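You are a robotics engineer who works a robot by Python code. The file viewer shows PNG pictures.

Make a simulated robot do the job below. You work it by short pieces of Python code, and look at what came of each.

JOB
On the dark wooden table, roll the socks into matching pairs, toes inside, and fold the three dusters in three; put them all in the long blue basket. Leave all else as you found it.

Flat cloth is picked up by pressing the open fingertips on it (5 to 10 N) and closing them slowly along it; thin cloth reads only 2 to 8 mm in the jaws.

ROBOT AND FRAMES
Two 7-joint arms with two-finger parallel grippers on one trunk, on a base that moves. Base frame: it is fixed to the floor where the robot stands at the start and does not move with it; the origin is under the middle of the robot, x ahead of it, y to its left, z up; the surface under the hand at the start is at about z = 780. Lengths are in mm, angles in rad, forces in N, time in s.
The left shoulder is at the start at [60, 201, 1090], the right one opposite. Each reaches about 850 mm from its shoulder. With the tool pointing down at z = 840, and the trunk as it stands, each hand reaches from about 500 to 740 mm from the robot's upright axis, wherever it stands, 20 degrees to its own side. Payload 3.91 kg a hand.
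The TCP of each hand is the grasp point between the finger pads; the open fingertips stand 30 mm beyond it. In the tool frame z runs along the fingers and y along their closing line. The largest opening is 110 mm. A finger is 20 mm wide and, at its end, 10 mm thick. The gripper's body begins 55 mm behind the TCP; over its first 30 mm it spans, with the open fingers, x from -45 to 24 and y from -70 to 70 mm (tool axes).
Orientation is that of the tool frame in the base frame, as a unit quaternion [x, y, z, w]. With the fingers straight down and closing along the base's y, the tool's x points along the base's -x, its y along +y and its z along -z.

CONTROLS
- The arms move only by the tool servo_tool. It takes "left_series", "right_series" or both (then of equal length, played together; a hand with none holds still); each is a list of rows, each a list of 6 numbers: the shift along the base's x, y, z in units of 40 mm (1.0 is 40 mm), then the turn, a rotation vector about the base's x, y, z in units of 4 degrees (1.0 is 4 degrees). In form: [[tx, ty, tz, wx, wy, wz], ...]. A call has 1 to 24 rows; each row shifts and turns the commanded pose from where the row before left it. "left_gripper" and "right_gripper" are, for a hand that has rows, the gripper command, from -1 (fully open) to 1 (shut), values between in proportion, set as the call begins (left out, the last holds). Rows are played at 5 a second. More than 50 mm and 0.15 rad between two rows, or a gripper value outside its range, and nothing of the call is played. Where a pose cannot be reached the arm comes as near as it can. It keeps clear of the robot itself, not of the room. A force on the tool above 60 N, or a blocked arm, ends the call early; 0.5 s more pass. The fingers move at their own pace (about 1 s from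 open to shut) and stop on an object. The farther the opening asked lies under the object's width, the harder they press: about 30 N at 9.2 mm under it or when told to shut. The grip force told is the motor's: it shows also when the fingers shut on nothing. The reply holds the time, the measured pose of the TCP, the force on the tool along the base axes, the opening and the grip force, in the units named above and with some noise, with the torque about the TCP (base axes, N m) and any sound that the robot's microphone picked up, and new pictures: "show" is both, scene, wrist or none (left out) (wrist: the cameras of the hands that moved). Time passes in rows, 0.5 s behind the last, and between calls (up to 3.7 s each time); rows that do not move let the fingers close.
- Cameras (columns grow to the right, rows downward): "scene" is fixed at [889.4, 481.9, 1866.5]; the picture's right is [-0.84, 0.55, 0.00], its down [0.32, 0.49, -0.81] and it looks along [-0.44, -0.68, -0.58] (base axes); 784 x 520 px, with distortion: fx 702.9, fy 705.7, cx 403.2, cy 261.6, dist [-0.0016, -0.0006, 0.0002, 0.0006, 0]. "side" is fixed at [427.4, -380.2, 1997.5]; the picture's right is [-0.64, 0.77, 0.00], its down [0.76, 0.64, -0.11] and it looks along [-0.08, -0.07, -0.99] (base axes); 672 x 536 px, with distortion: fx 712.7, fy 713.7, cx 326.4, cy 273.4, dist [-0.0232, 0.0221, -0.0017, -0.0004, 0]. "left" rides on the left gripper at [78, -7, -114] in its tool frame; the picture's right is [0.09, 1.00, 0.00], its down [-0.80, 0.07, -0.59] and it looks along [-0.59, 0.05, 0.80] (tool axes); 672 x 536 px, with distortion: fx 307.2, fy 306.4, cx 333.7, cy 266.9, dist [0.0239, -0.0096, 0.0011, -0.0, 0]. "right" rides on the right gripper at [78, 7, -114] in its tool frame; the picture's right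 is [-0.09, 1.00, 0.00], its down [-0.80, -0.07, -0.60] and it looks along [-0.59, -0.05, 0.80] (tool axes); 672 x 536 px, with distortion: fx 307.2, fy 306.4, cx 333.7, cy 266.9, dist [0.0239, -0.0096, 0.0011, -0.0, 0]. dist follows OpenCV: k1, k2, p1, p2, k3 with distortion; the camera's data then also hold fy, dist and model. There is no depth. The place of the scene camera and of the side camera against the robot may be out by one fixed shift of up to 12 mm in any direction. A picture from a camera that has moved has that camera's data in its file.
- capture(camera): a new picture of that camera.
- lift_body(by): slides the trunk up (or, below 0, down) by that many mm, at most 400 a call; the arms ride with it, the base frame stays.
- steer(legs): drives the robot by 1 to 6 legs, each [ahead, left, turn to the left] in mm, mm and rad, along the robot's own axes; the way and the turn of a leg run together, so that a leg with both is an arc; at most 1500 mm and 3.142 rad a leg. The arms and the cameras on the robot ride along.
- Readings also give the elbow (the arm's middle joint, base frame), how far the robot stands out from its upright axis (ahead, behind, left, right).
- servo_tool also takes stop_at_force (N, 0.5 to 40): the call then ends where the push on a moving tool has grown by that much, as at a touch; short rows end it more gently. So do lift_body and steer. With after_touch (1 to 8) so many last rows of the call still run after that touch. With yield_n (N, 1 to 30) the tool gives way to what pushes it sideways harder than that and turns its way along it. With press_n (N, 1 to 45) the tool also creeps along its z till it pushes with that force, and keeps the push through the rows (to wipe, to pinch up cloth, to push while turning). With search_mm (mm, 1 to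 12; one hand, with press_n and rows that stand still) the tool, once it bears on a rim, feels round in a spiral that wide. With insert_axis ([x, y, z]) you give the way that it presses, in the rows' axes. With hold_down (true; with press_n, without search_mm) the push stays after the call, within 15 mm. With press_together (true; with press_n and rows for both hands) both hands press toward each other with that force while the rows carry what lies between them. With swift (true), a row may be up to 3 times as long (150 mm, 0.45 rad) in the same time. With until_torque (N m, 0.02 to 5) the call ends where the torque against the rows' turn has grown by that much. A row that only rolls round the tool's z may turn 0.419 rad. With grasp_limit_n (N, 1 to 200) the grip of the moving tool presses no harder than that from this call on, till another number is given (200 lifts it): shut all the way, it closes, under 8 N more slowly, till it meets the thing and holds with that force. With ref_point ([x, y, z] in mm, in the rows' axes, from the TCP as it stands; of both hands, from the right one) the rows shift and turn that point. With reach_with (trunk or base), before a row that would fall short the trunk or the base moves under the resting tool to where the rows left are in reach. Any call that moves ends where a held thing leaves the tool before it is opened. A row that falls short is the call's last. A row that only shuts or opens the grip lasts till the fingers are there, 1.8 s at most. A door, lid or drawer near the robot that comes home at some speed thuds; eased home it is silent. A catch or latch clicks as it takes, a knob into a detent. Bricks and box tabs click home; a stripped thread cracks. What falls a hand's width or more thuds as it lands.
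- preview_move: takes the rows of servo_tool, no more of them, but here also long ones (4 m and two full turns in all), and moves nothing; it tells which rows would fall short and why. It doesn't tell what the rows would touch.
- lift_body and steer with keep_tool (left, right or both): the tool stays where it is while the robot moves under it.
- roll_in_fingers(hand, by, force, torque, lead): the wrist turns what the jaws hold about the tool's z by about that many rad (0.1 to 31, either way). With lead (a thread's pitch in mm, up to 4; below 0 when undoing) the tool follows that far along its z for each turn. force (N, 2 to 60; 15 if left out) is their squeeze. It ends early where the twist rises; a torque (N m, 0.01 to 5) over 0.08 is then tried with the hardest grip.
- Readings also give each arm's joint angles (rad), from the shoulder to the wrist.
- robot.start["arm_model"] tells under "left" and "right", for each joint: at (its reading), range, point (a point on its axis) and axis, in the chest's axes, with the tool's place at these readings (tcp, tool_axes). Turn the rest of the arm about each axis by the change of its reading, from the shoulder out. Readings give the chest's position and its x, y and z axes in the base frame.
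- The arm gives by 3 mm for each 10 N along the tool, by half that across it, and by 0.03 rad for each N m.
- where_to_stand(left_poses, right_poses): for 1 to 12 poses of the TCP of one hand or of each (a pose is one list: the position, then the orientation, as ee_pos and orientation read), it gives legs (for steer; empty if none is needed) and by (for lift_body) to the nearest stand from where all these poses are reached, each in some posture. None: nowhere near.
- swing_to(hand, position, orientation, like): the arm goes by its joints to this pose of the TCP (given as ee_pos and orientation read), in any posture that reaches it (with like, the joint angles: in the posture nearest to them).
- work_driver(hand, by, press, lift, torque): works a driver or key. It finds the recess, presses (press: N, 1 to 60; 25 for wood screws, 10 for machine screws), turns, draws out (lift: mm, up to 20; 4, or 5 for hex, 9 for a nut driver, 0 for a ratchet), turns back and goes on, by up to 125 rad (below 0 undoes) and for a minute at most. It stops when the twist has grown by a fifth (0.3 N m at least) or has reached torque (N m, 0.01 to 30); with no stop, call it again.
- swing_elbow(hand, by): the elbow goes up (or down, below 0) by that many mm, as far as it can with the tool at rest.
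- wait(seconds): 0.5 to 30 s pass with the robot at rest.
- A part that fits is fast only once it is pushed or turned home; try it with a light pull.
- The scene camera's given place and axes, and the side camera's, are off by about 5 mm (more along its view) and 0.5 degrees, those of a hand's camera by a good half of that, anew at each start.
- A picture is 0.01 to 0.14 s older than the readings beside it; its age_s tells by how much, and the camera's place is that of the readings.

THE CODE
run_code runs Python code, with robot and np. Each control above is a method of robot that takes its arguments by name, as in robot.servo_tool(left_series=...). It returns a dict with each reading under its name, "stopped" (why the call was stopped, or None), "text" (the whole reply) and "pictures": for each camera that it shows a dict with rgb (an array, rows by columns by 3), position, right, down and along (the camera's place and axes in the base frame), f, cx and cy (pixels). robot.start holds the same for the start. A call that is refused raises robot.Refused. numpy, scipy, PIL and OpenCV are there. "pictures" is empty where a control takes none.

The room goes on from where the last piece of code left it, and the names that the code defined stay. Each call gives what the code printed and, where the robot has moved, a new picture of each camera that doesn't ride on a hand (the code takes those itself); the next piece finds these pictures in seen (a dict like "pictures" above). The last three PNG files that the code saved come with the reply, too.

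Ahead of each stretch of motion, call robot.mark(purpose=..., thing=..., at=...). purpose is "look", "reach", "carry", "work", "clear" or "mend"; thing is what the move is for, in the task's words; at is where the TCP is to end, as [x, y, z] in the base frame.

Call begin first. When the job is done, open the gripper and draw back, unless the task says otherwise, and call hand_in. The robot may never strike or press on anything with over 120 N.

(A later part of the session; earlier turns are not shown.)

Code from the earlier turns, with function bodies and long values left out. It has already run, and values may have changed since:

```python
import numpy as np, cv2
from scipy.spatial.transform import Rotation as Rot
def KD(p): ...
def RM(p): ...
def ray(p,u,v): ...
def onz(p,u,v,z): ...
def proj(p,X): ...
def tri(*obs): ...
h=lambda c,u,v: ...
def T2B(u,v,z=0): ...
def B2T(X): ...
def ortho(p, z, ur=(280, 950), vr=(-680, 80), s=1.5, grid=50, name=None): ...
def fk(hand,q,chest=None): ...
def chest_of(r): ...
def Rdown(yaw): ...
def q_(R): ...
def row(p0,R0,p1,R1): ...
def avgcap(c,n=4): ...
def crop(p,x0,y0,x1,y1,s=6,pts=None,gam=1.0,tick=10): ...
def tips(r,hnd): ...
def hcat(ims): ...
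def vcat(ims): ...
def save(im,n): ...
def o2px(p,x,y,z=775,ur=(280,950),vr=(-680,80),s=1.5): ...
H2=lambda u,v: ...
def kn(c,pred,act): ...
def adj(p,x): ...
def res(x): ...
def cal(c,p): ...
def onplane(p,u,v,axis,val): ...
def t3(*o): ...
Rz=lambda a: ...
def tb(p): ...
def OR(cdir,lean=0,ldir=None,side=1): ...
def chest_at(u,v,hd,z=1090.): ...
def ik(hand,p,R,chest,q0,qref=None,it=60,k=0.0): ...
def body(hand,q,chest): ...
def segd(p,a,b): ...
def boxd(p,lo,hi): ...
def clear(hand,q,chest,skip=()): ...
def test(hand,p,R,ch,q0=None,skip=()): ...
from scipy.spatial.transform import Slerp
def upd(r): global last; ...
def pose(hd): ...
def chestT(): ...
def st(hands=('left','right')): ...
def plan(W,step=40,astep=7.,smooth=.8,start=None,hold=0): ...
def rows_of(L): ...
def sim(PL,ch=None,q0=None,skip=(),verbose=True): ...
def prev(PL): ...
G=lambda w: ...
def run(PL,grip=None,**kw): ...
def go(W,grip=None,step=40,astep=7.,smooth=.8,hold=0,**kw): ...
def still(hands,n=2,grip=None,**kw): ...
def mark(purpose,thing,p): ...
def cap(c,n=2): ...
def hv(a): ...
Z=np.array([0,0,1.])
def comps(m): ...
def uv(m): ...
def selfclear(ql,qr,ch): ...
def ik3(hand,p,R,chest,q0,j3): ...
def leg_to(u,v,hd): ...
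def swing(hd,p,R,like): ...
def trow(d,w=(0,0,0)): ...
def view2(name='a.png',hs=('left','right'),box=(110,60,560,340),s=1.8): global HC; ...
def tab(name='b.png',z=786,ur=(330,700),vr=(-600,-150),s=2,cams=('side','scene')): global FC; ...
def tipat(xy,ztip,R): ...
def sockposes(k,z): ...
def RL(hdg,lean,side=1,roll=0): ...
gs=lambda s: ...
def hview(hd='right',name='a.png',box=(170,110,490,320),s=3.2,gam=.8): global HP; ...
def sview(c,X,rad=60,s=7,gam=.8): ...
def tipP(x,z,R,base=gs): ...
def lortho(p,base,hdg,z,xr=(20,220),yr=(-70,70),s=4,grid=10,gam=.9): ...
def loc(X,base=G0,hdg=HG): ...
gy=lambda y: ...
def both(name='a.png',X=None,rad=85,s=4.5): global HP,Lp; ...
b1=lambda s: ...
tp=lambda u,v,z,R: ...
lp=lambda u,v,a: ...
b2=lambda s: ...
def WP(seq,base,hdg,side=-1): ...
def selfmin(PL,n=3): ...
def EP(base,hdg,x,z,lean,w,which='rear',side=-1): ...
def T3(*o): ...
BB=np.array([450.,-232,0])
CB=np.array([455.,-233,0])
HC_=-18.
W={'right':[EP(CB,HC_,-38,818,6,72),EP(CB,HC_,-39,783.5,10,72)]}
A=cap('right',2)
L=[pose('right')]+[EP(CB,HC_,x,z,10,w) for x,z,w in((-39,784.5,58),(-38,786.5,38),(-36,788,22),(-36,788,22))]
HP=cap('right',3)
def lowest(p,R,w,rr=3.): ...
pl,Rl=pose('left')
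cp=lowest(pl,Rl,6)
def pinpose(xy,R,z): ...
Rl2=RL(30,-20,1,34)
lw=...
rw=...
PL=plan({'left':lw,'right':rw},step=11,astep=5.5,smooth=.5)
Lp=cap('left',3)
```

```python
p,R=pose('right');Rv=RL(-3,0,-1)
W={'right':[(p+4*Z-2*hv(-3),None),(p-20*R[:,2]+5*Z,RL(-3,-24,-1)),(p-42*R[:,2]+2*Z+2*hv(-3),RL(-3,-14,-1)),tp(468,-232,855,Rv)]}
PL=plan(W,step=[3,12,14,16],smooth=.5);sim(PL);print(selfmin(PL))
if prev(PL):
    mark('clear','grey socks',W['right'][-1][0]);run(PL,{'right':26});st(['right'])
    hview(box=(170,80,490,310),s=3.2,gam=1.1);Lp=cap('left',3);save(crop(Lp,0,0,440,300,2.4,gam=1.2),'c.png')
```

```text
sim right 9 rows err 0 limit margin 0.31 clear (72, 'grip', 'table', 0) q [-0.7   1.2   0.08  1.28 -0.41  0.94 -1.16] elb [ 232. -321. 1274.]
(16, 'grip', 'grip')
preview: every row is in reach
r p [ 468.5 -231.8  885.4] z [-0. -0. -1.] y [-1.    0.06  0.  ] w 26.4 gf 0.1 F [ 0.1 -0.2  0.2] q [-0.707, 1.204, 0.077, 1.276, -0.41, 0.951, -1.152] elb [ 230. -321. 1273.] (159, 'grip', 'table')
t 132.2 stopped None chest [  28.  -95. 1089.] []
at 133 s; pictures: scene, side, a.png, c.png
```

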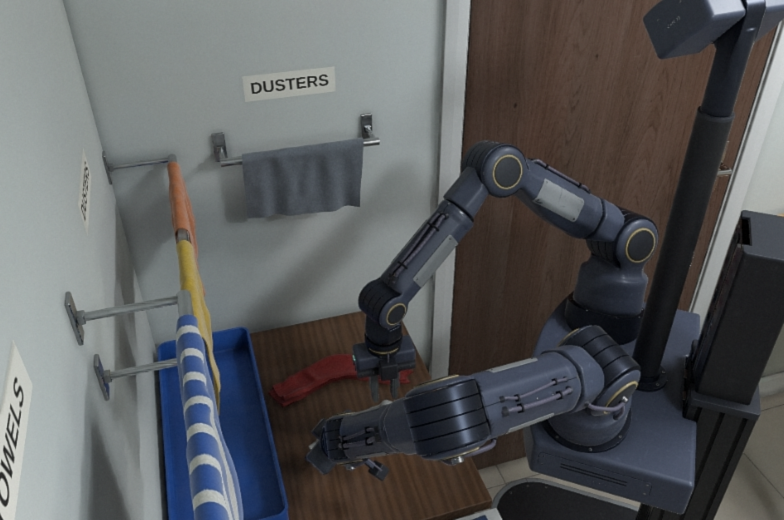

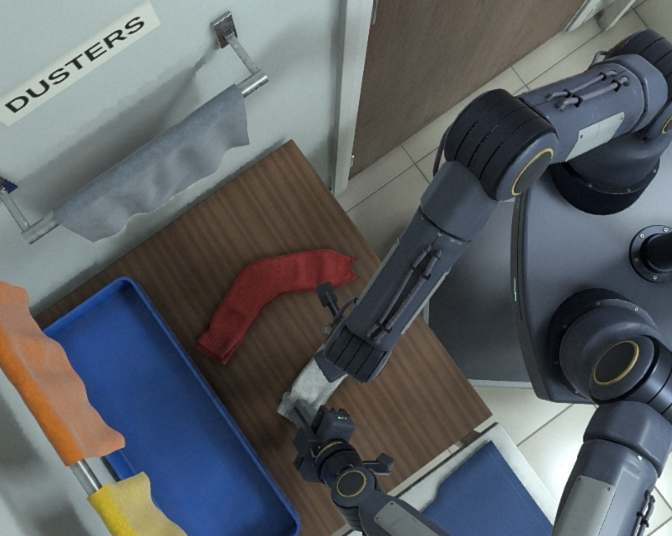

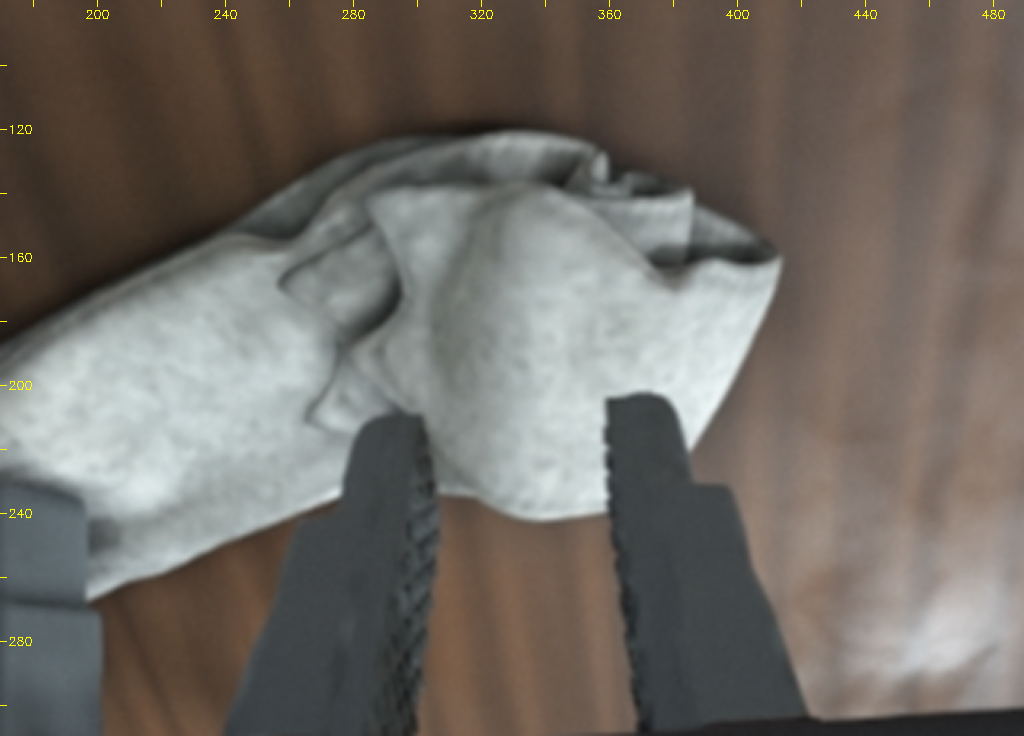

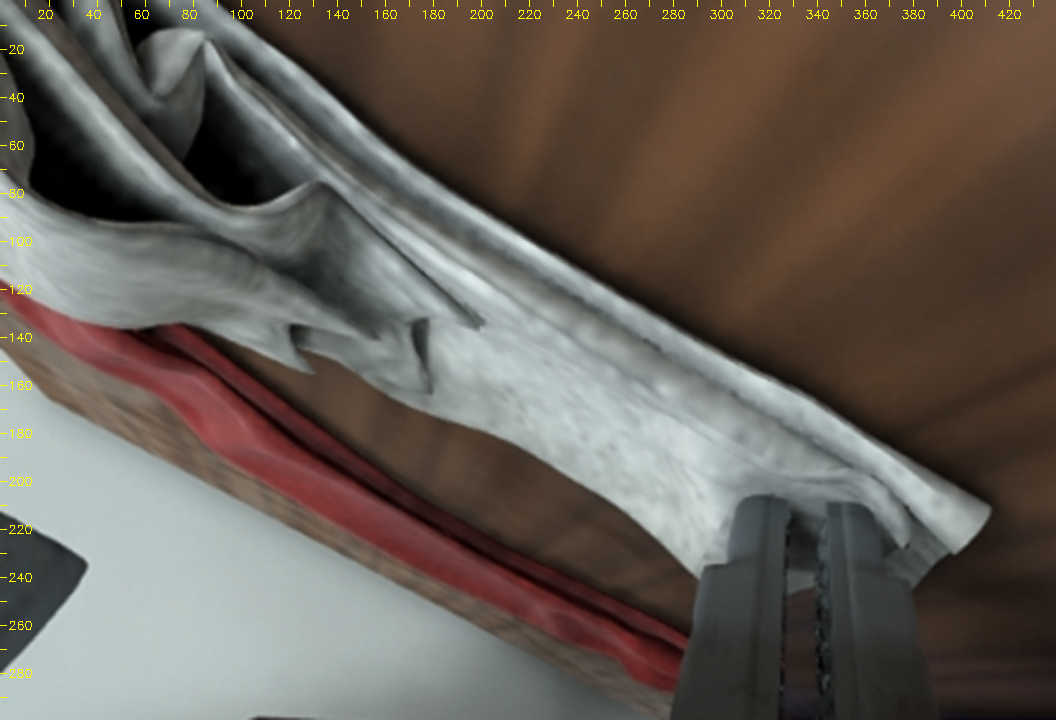

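```python
HP=cap('right',4);Lp=cap('left',4)
print('inner ear R',T3((HP,257,169),(Lp,179,164)));print('inner ear L',T3((HP,266,211),(Lp,201,135)))
print('outer ear R',T3((HP,284,141),(Lp,130,155)));print('outer ear L',T3((HP,279,189),(Lp,157,140)))
print('inner notch',T3((HP,276,190),(Lp,173,135)))
save(hcat([lortho(HP,BB,0,790,(-50,130),(-60,70),4),lortho(HP,BB,0,810,(-50,130),(-60,70),4)]),'a.png')
```

```text
inner ear R (array([ 514. , -249. ,  795.9]), [1.1, 1.1])
inner ear L (array([ 518.2, -216.4,  790.6]), [1.0, 1.0])
outer ear R (array([ 491.3, -264.7,  800.9]), [1.1, 1.1])
outer ear L (array([ 502.8, -234. ,  797.4]), [1.1, 1.1])
inner notch (array([ 506.8, -231.5,  791.6]), [0.8, 0.8])
at 133 s; pictures: a.png
```

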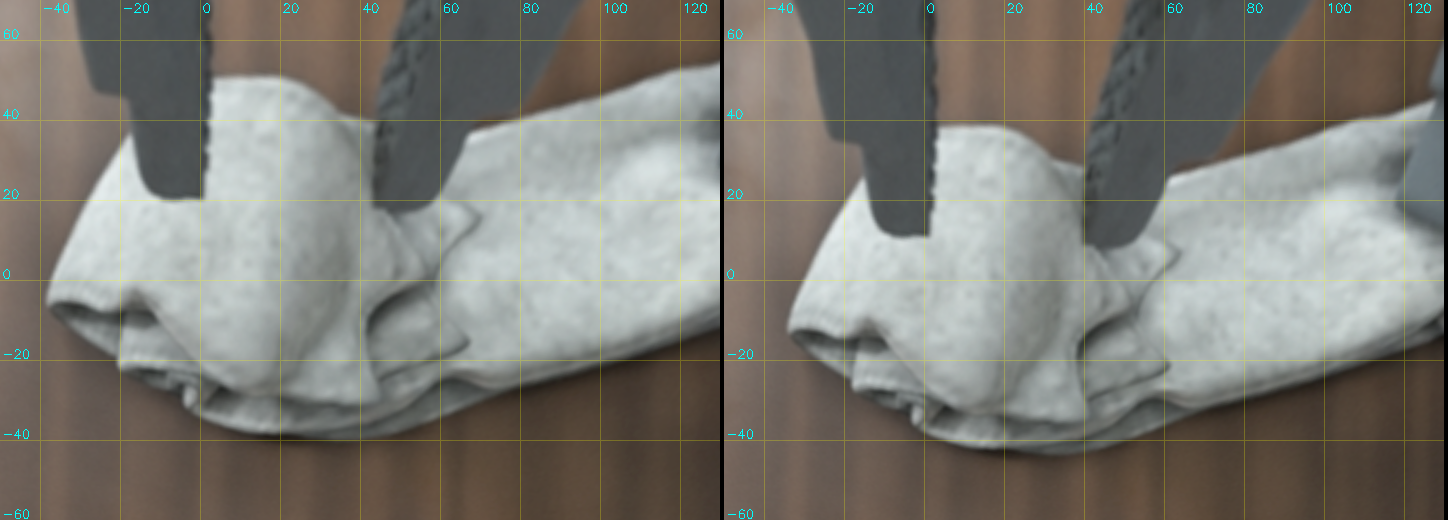

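```python
CB=np.array([412.,-217,0]);HC_=-11.
W={'right':[EP(CB,HC_,0,830,2,101),EP(CB,HC_,0,786.5,2,101)]}
PL=plan(W,step=[14,13],smooth=.6);sim(PL);print(selfmin(PL))
if prev(PL):
    mark('reach','grey socks',W['right'][-1][0]);run(PL,{'right':101});st(['right']);A=cap('right',2);B=cap('left',2)
    mark('work','grey socks',EP(CB,HC_,0,789,2,26)[0])
    L=[pose('right')]+[EP(CB,HC_,x,z,2,w) for x,z,w in((0,787,86),(0,788,65),(0,789,44),(0,789.5,26),(0,789.5,26))]
    run({'right':L},{'right':26});st(['right']);HP=cap('right',3);Lp=cap('left',3)
    save(hcat([crop(A,170,110,480,310,2.5,gam=1.1,tick=20),crop(HP,200,110,460,310,3,gam=1.1,tick=20)]),'a.png');save(hcat([crop(B,0,0,300,220,2.4,gam=1.2),crop(Lp,0,0,300,220,2.4,gam=1.2)]),'c.png')
```

```text
sim right 7 rows err 0 limit margin 0.75 clear (90, 'grip', 'table', 7) q [-0.72  1.31  0.01  1.33 -0.41  0.75 -0.99] elb [ 249. -305. 1245.]
(42, 'grip', 'grip')
preview: every row is in reach
r p [ 460.  -226.5  818.5] z [ 0.03 -0.01 -1.  ] y [-0.98  0.19 -0.03] w 101.2 gf 0.1 F [-0.2 -0.1 -0.2] q [-0.726, 1.307, 0.012, 1.33, -0.417, 0.752, -0.979] elb [ 246. -306. 1246.] (91, 'grip', 'table')
t 134.5 stopped None chest [  28.  -95. 1089.] []
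r p [ 423.6 -219.3  820. ] z [ 0.04 -0.   -1.  ] y [-0.98  0.18 -0.04] w 25.0 gf 0.8 F [ 0.8 -0.1  0.5] q [-0.761, 1.239, -0.007, 1.503, -0.433, 0.646, -0.923] elb [ 235. -301. 1268.] (92, 'grip', 'table')
t 136.3 stopped None chest [  28.  -95. 1089.] []
at 136 s; pictures: scene, side, a.png, c.png
```

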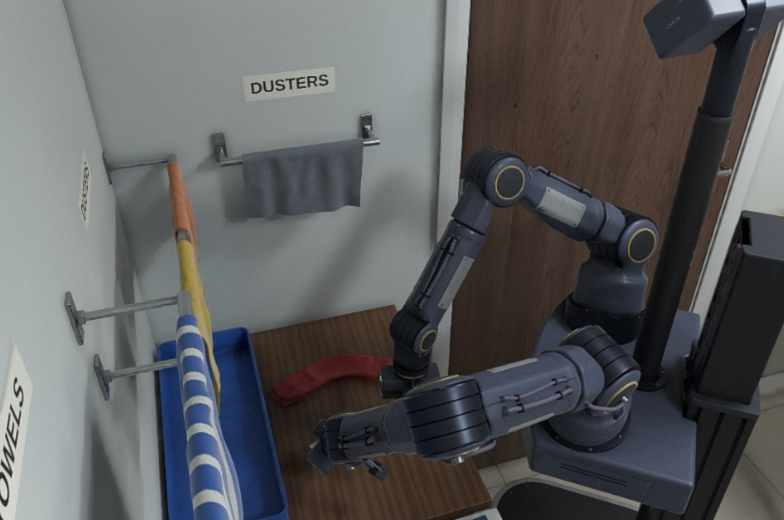

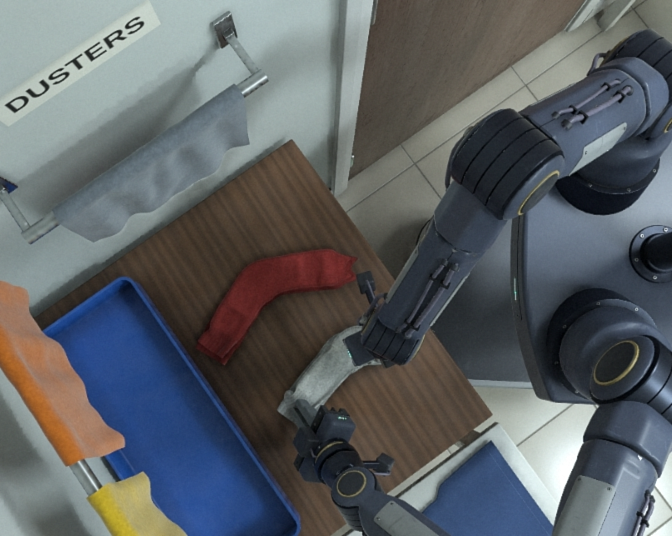

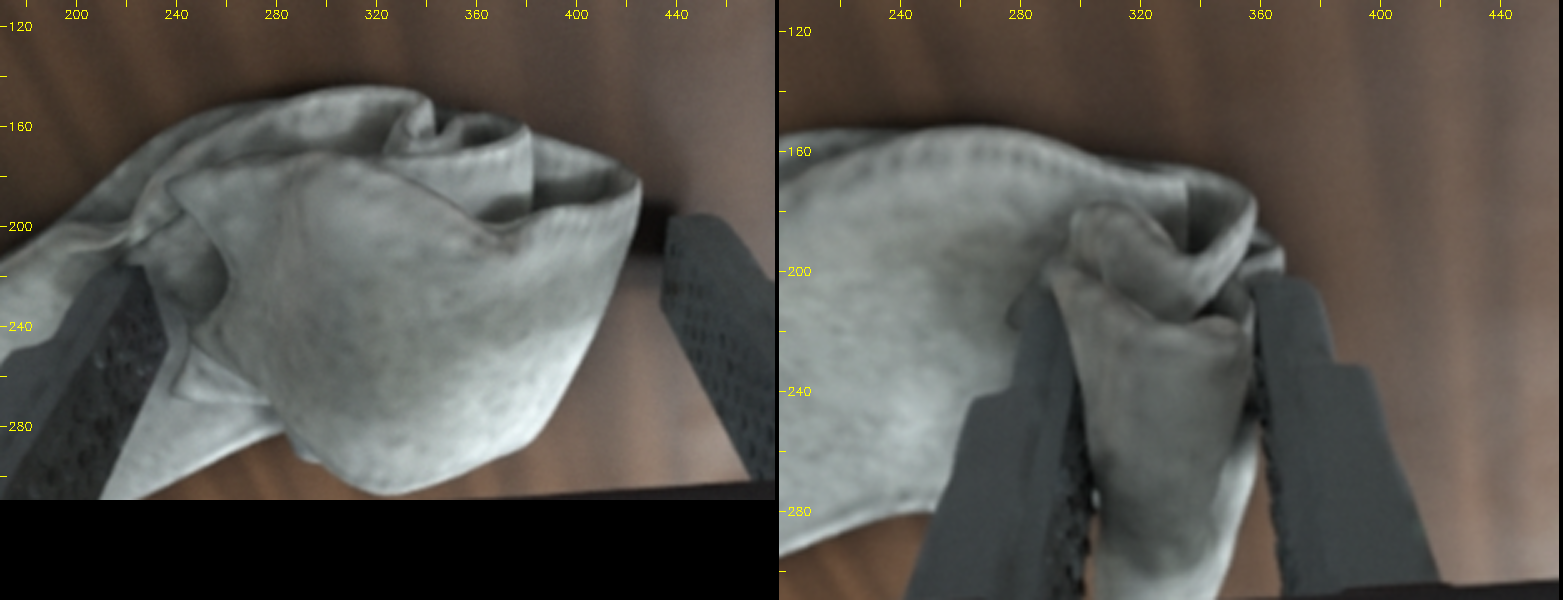

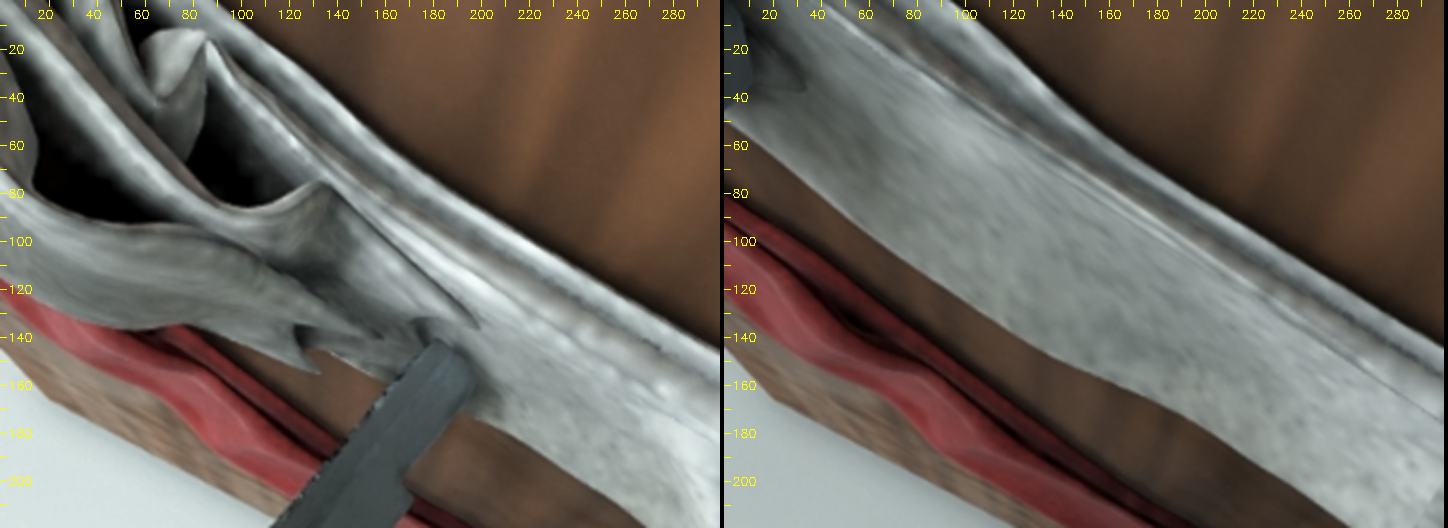

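```python
CB2=CB+4*hv(HC_+90)
mark('work','grey socks',EP(CB2,HC_,-4,808,8,32)[0])
L=[pose('right')]+[EP(b_,HC_,x,z,l,32) for b_,x,z,l in((CB,-4,790,3),(CB,-4,791,4),(CB,-4,797,6),(CB2,-5,804,8),(CB2,-5,808,8))]
run({'right':L},{'right':32});st(['right']);hview(box=(200,110,460,330),s=4,gam=1.1);Lp=cap('left',3);save(crop(Lp,0,0,200,150,4,gam=1.),'c.png')
```

```text
r p [ 419.3 -214.9  839.6] z [ 0.14 -0.03 -0.99] y [-0.97  0.19 -0.14] w 32.0 gf 0.1 F [ 0.3  0.2 -0.3] q [-0.838, 1.168, -0.061, 1.609, -0.463, 0.532, -0.836] elb [ 217. -285. 1293.] (106, 'grip', 'table')
t 137.7 stopped None chest [  28.  -95. 1089.] []
at 138 s; pictures: scene, side, a.png, c.png
```

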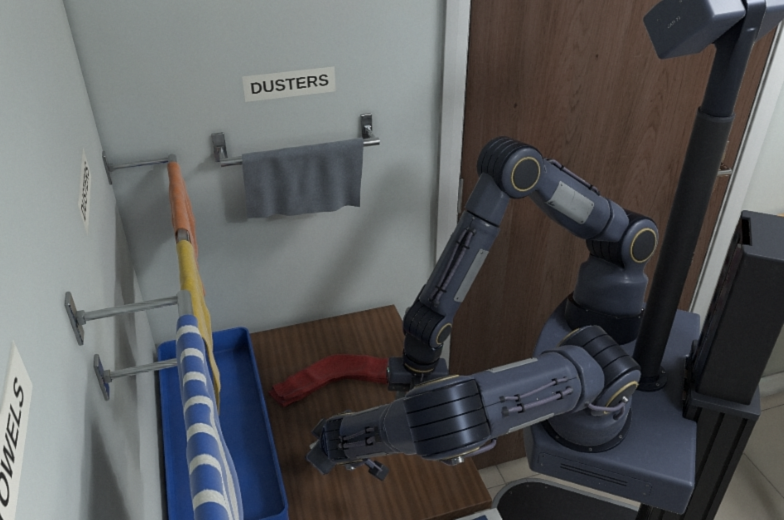

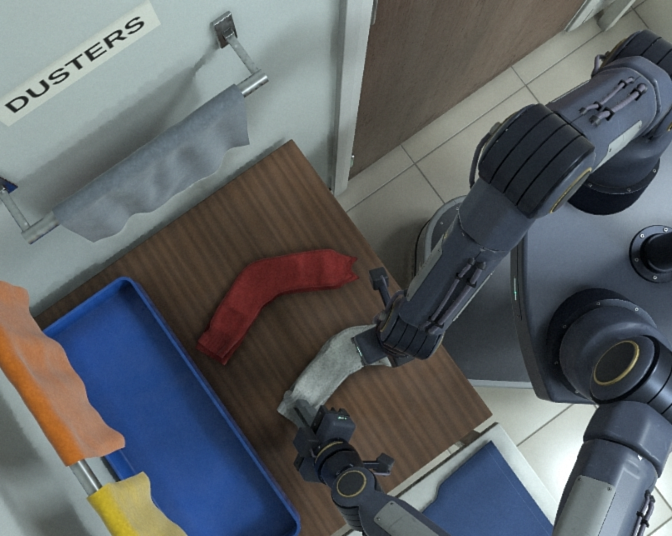

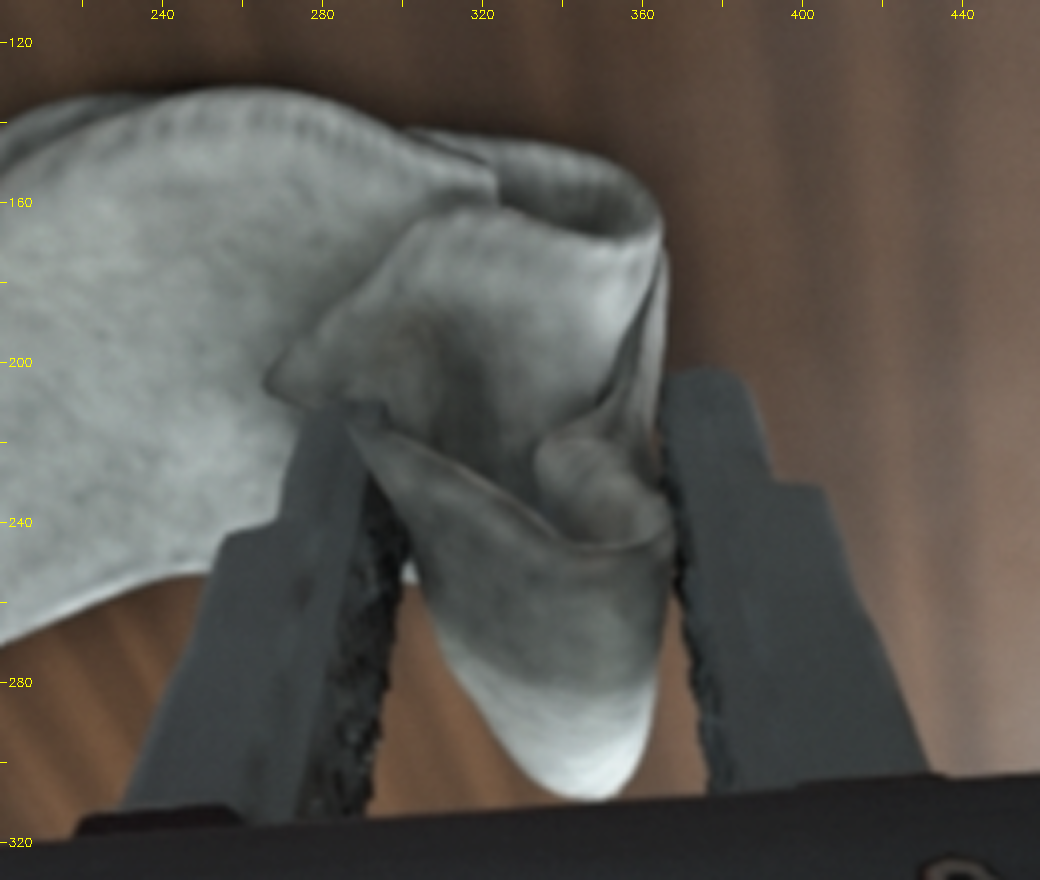

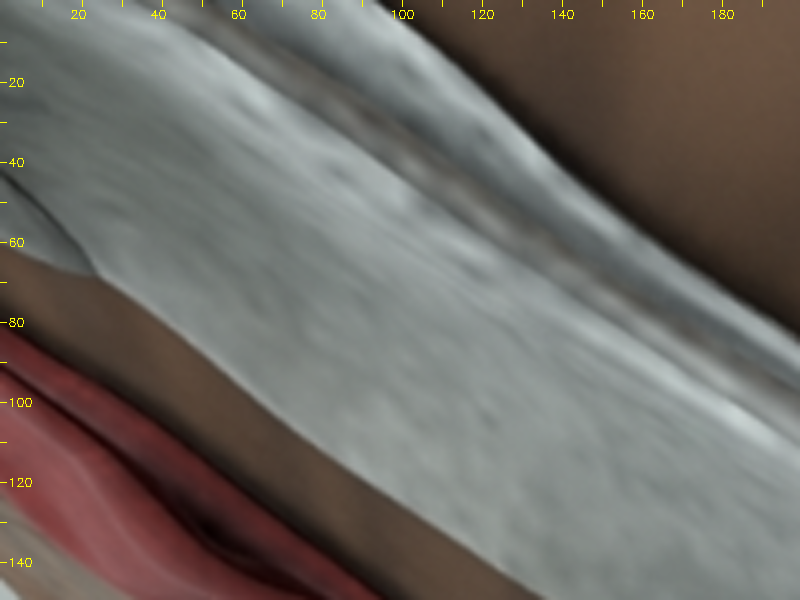

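```python
pl,Rl=pose('left');cp=lowest(pl,Rl,6);print(cp)
p,R=pose('right');tipc=p+30*R[:,2];print(tipc)
lw=[pinpose((cp[0]+du,cp[1]+du*.25),Rl,cp[2]-.5) for du in(6,16,27)]
rw=[tp(tipc[0]-3,tipc[1],806,RL(-11,16,-1)),tp(tipc[0]-7,tipc[1],799,RL(-11,27,-1)),tp(tipc[0]-10,tipc[1],793,RL(-11,38,-1))]
PL=plan({'left':lw,'right':rw},step=8,astep=5.5,smooth=.5);sim(PL);print(selfmin(PL))
if prev(PL):
    mark('work','grey socks',rw[-1][0]);still(['right'],3,{'right':0});st(['right']);run(PL);st()
    hview(box=(170,100,490,330),s=3.2,gam=1.1);tab(ur=(340,680),vr=(-350,-100),s=2.3,cams=('side',))
```

```text
[ 596.07144529 -194.37664108  784.66181787]
[ 423.38324192 -215.6361156   809.89541581]
sim left 7 rows err 0 limit margin 0.87 clear (21, 'grip', 'basket', 7) q [ 0.93  0.96  0.56  1.68 -0.14  0.33 -0.87] elb [ 499.  141. 1194.]
sim right 7 rows err 0 limit margin 0.59 clear (49, 'grip', 'table', 7) q [-1.52  1.47 -0.68  1.99 -0.28 -0.37 -0.42] elb [ 151.  -60. 1236.]
(41, 'upper', 'fore')
preview: every row is in reach
r p [ 419.3 -214.3  839.8] z [ 0.13 -0.03 -0.99] y [-0.97  0.19 -0.14] w 4.6 gf 30.3 F [ 0.3 -0.1 -0.1] q [-0.838, 1.168, -0.059, 1.607, -0.461, 0.538, -0.838] elb [ 217. -285. 1293.] (107, 'grip', 'table')
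t 139.2 stopped None chest [  28.  -95. 1089.] []
l p [ 615.9 -180.   815.6] z [ 0.03 -0.63 -0.77] y [ 0.81  0.46 -0.35] w 5.6 gf 0.1 F [-2.9 -0.3  7.9] q [0.937, 0.96, 0.567, 1.684, -0.138, 0.337, -0.873] elb [ 497.  141. 1195.] (23, 'grip', 'basket')
r p [ 395.6 -211.5  817.1] z [ 0.6  -0.12 -0.79] y [-0.77  0.15 -0.62] w 4.4 gf 29.7 F [ 0.2 -0.4  0.3] q [-1.522, 1.464, -0.674, 1.984, -0.265, -0.356, -0.44] elb [ 148.  -63. 1238.] (50, 'grip', 'table')
t 141.0 stopped None chest [  27.  -95. 1089.] []
at 142 s; pictures: scene, side, a.png, b.png
```

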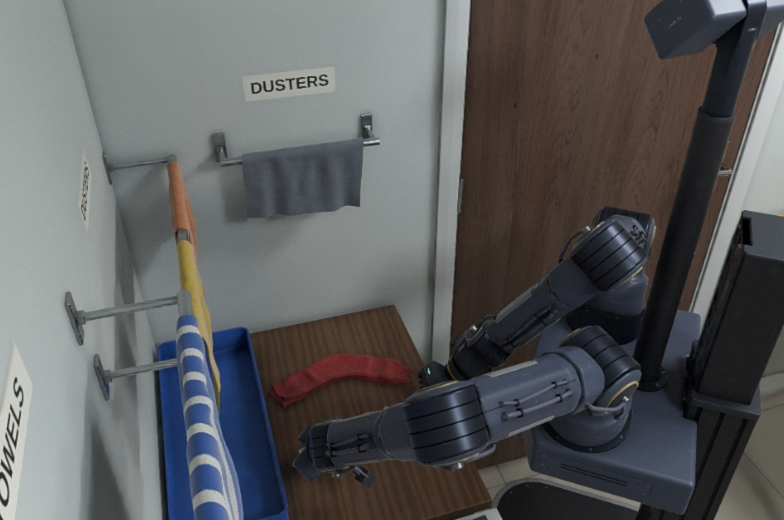

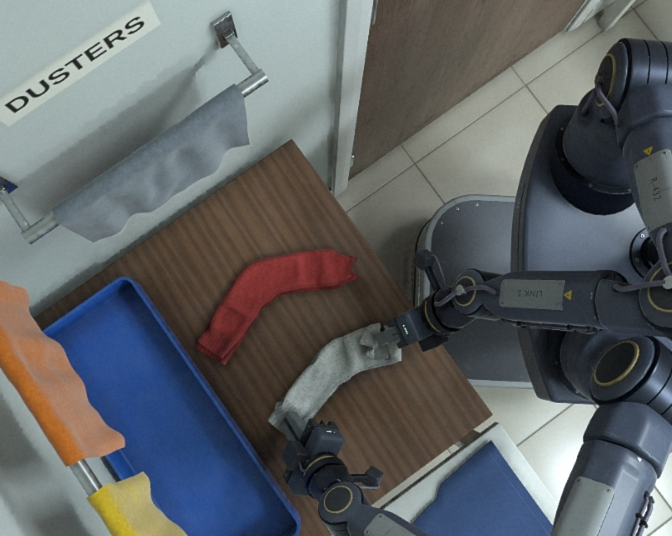

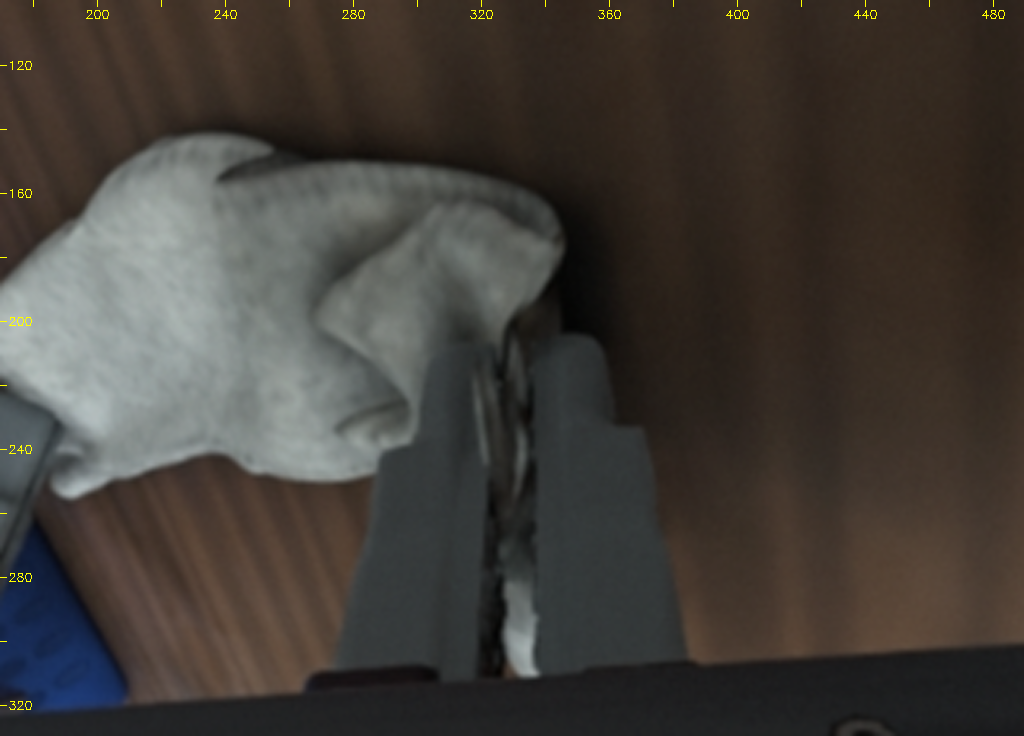

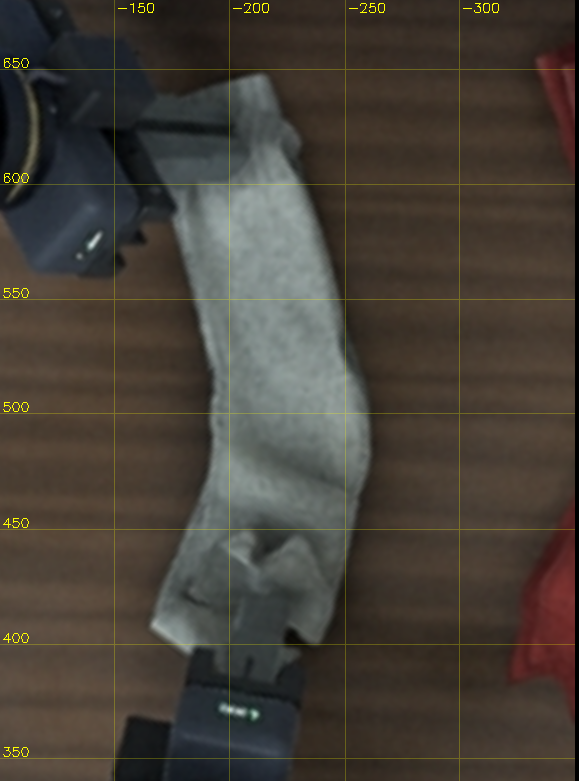

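```python
import inspect
st(['left','right'])
```

```text
l p [ 615.9 -180.   815.6] z [ 0.03 -0.63 -0.77] y [ 0.81  0.46 -0.35] w 5.6 gf 0.1 F [-2.9 -0.3  7.9] q [0.937, 0.96, 0.567, 1.684, -0.138, 0.337, -0.873] elb [ 497.  141. 1195.] (23, 'grip', 'basket')
r p [ 395.6 -211.5  817.1] z [ 0.6  -0.12 -0.79] y [-0.77  0.15 -0.62] w 4.4 gf 29.7 F [ 0.2 -0.4  0.3] q [-1.522, 1.464, -0.674, 1.984, -0.265, -0.356, -0.44] elb [ 148.  -63. 1238.] (50, 'grip', 'table')
t 141.0 stopped None chest [  27.  -95. 1089.] []
at 142 s; pictures: none, as the robot has not moved
```

```python
both('a.png',np.array([440,-215,790.]),rad=110,s=3.6)
tab('b.png',786,(330,720),(-600,-100),1.8)
p=cap('scene');q=cap('side');save(hcat([p['rgb'],q['rgb'][:520]]),'c.png')
```

```text
at 142 s; pictures: a.png, b.png, c.png
```

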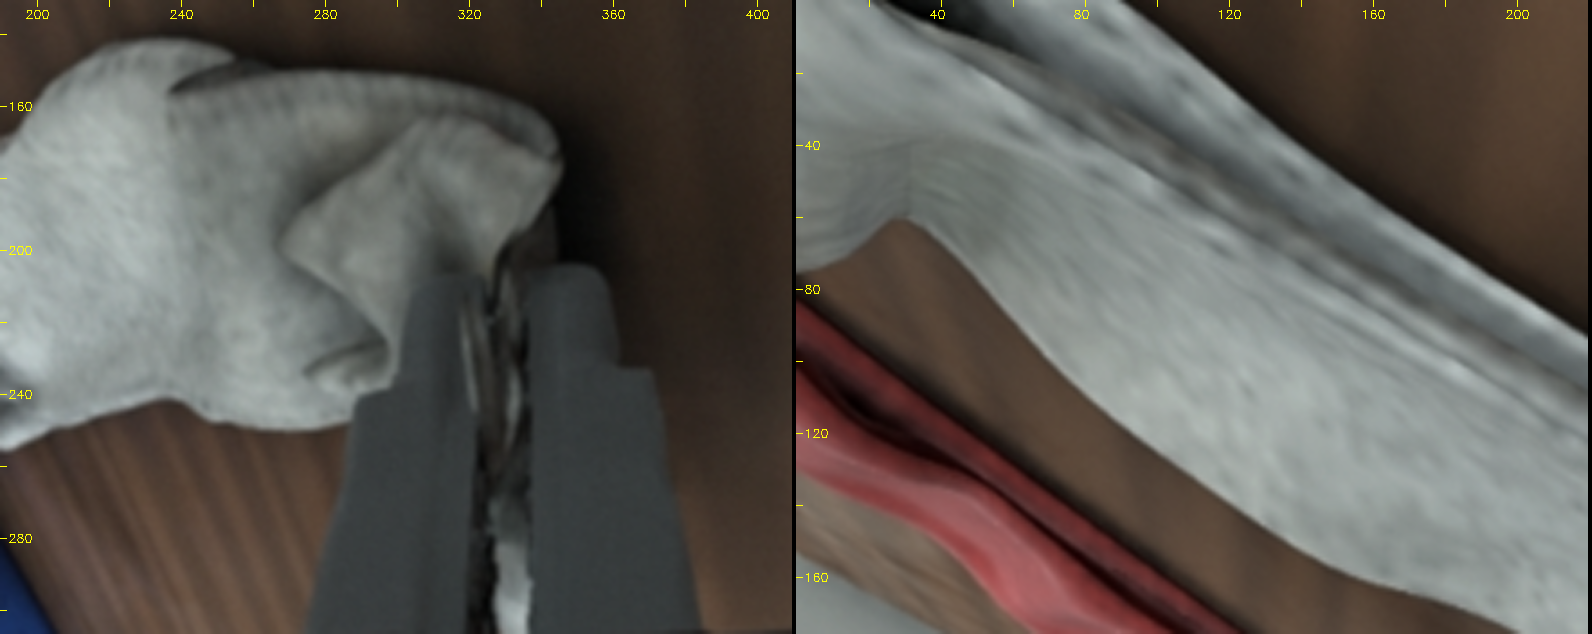

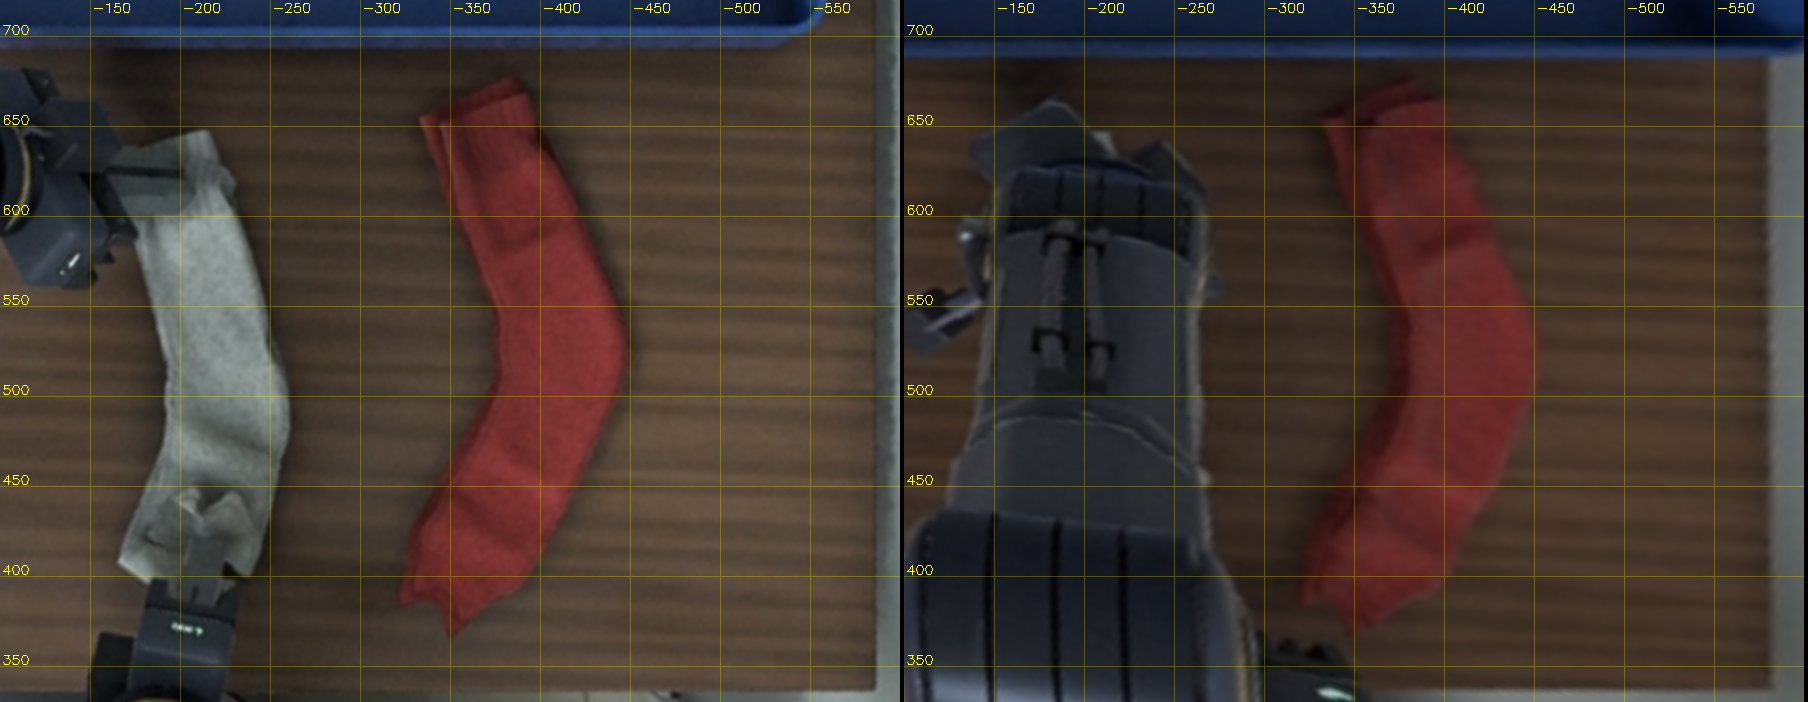

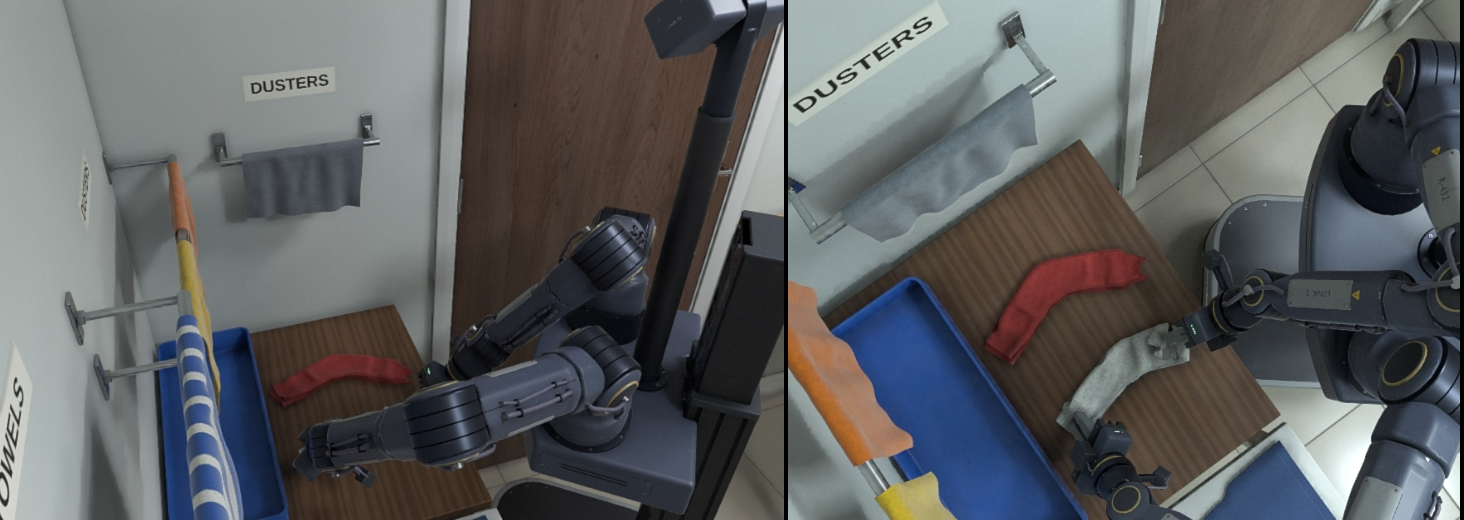

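```python
p0,R0=pose('right')
p1=p0-9*R0[:,2]
mark('work','grey socks: shorten the bite on the toe fold',p0-17*R0[:,2])
still(['right'],3,{'right':16})
hview('right','a.png',(220,120,420,300),4)
go({'right':[(p1,R0)]},step=6,smooth=0)
hview('right','b.png',(220,120,420,300),4)
st(['right'])
save(sview('side',np.array([420,-215,795.]),45,9),'c.png')
```

```text
r p [ 390.3 -210.4  824.1] z [ 0.61 -0.12 -0.79] y [-0.77  0.15 -0.62] w 16.3 gf 0.0 F [ 0.1 -0.4 -0.3] q [-1.543, 1.445, -0.677, 2.009, -0.26, -0.354, -0.442] elb [ 142.  -60. 1244.] (58, 'grip', 'table')
t 148.5 stopped None chest [  27.  -95. 1089.] []
at 149 s; pictures: scene, side, a.png, b.png, c.png
```

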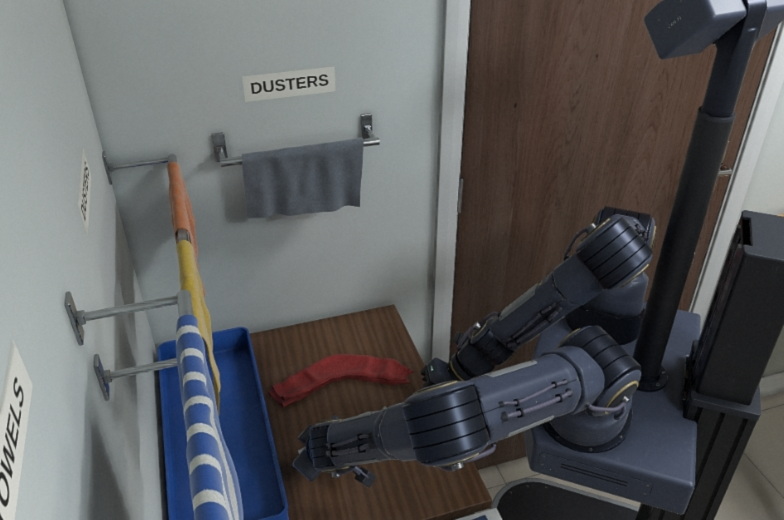

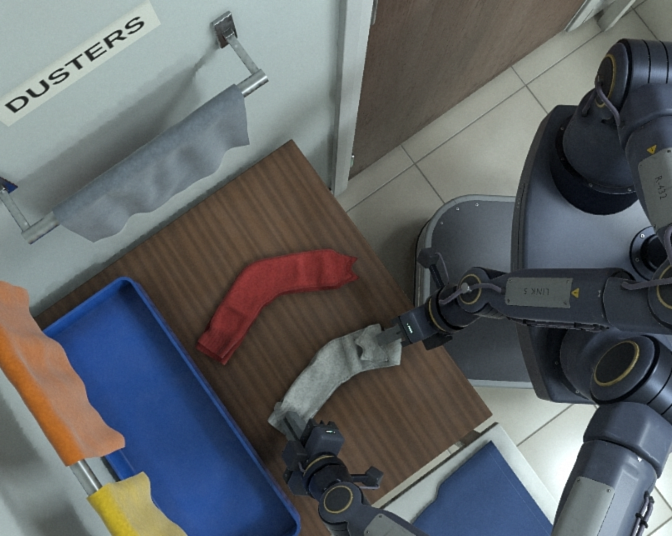

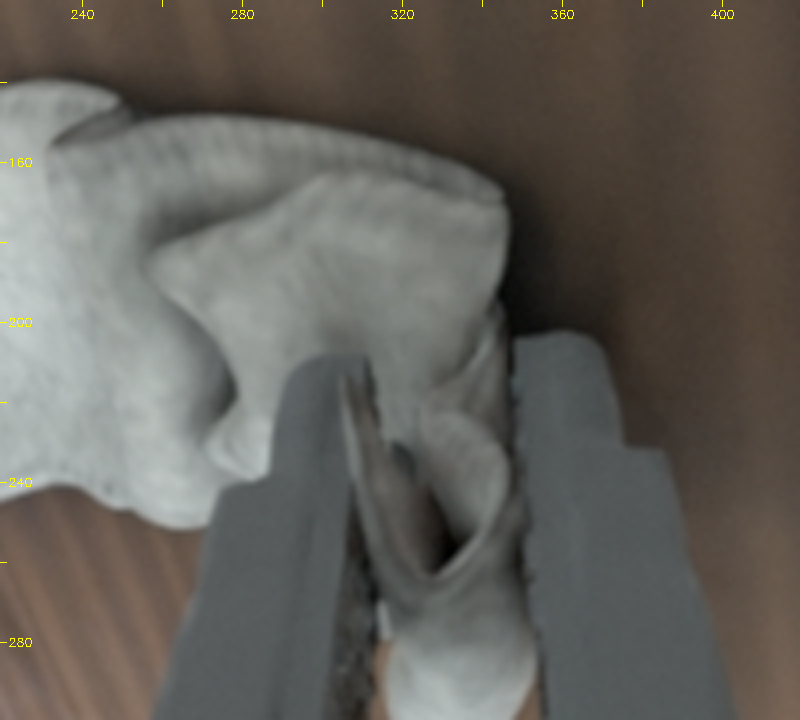

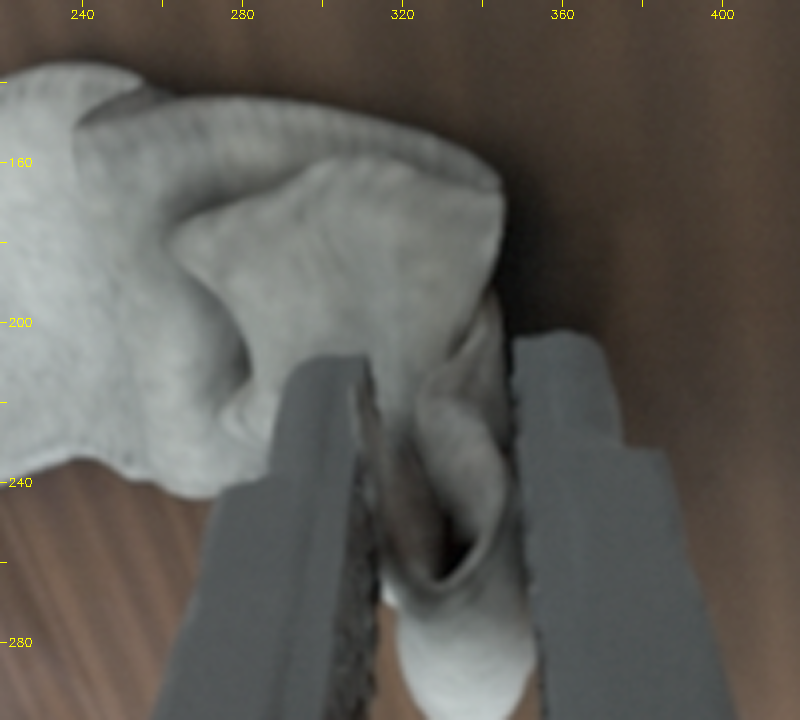

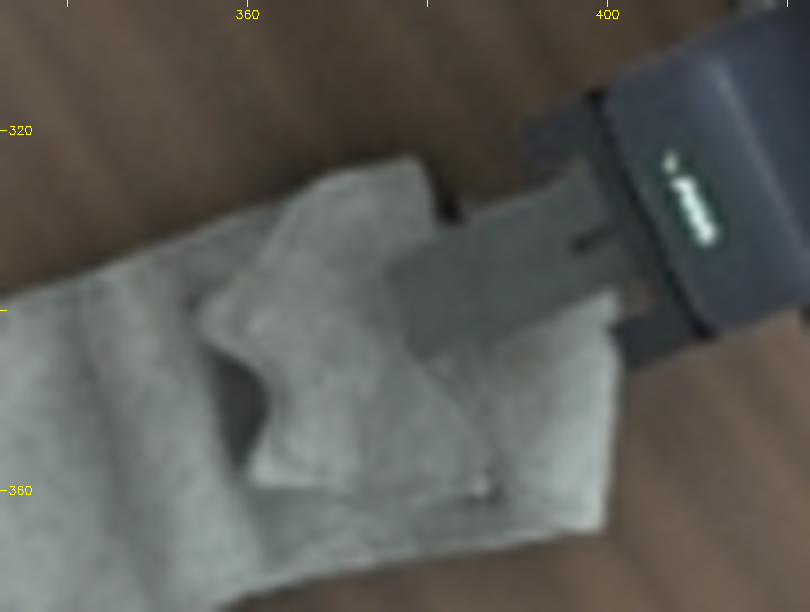

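```python
HP=cap('right',8)
save(crop(HP,270,150,390,320,6.5,gam=.65,tick=10),'a.png')
p,R=pose('right')
# pixel rows for tool-z depth along the near face (x=+10), middle, far face(x=-10)
for x in (30,10,0,-10,-30):
    print(x,[tuple(np.round(proj(HP,tb(p+R@np.array([x,0,z])))[0]).astype(int)) for z in (30,20,10,0,-10)])
S=cap('side',6)
save(lortho(S,(400,-210),-11,795,(-30,90),(-55,55),7),'b.png')
```

```text
30 [(np.int64(326), np.int64(168)), (np.int64(325), np.int64(176)), (np.int64(325), np.int64(184)), (np.int64(324), np.int64(194)), (np.int64(323), np.int64(205))]
10 [(np.int64(330), np.int64(207)), (np.int64(330), np.int64(216)), (np.int64(329), np.int64(226)), (np.int64(329), np.int64(237)), (np.int64(329), np.int64(250))]
0 [(np.int64(332), np.int64(224)), (np.int64(331), np.int64(234)), (np.int64(331), np.int64(245)), (np.int64(331), np.int64(256)), (np.int64(331), np.int64(270))]
-10 [(np.int64(333), np.int64(240)), (np.int64(333), np.int64(250)), (np.int64(333), np.int64(262)), (np.int64(333), np.int64(274)), (np.int64(333), np.int64(288))]
-30 [(np.int64(336), np.int64(269)), (np.int64(336), np.int64(280)), (np.int64(337), np.int64(292)), (np.int64(337), np.int64(305)), (np.int64(337), np.int64(319))]
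at 149 s; pictures: a.png, b.png
```

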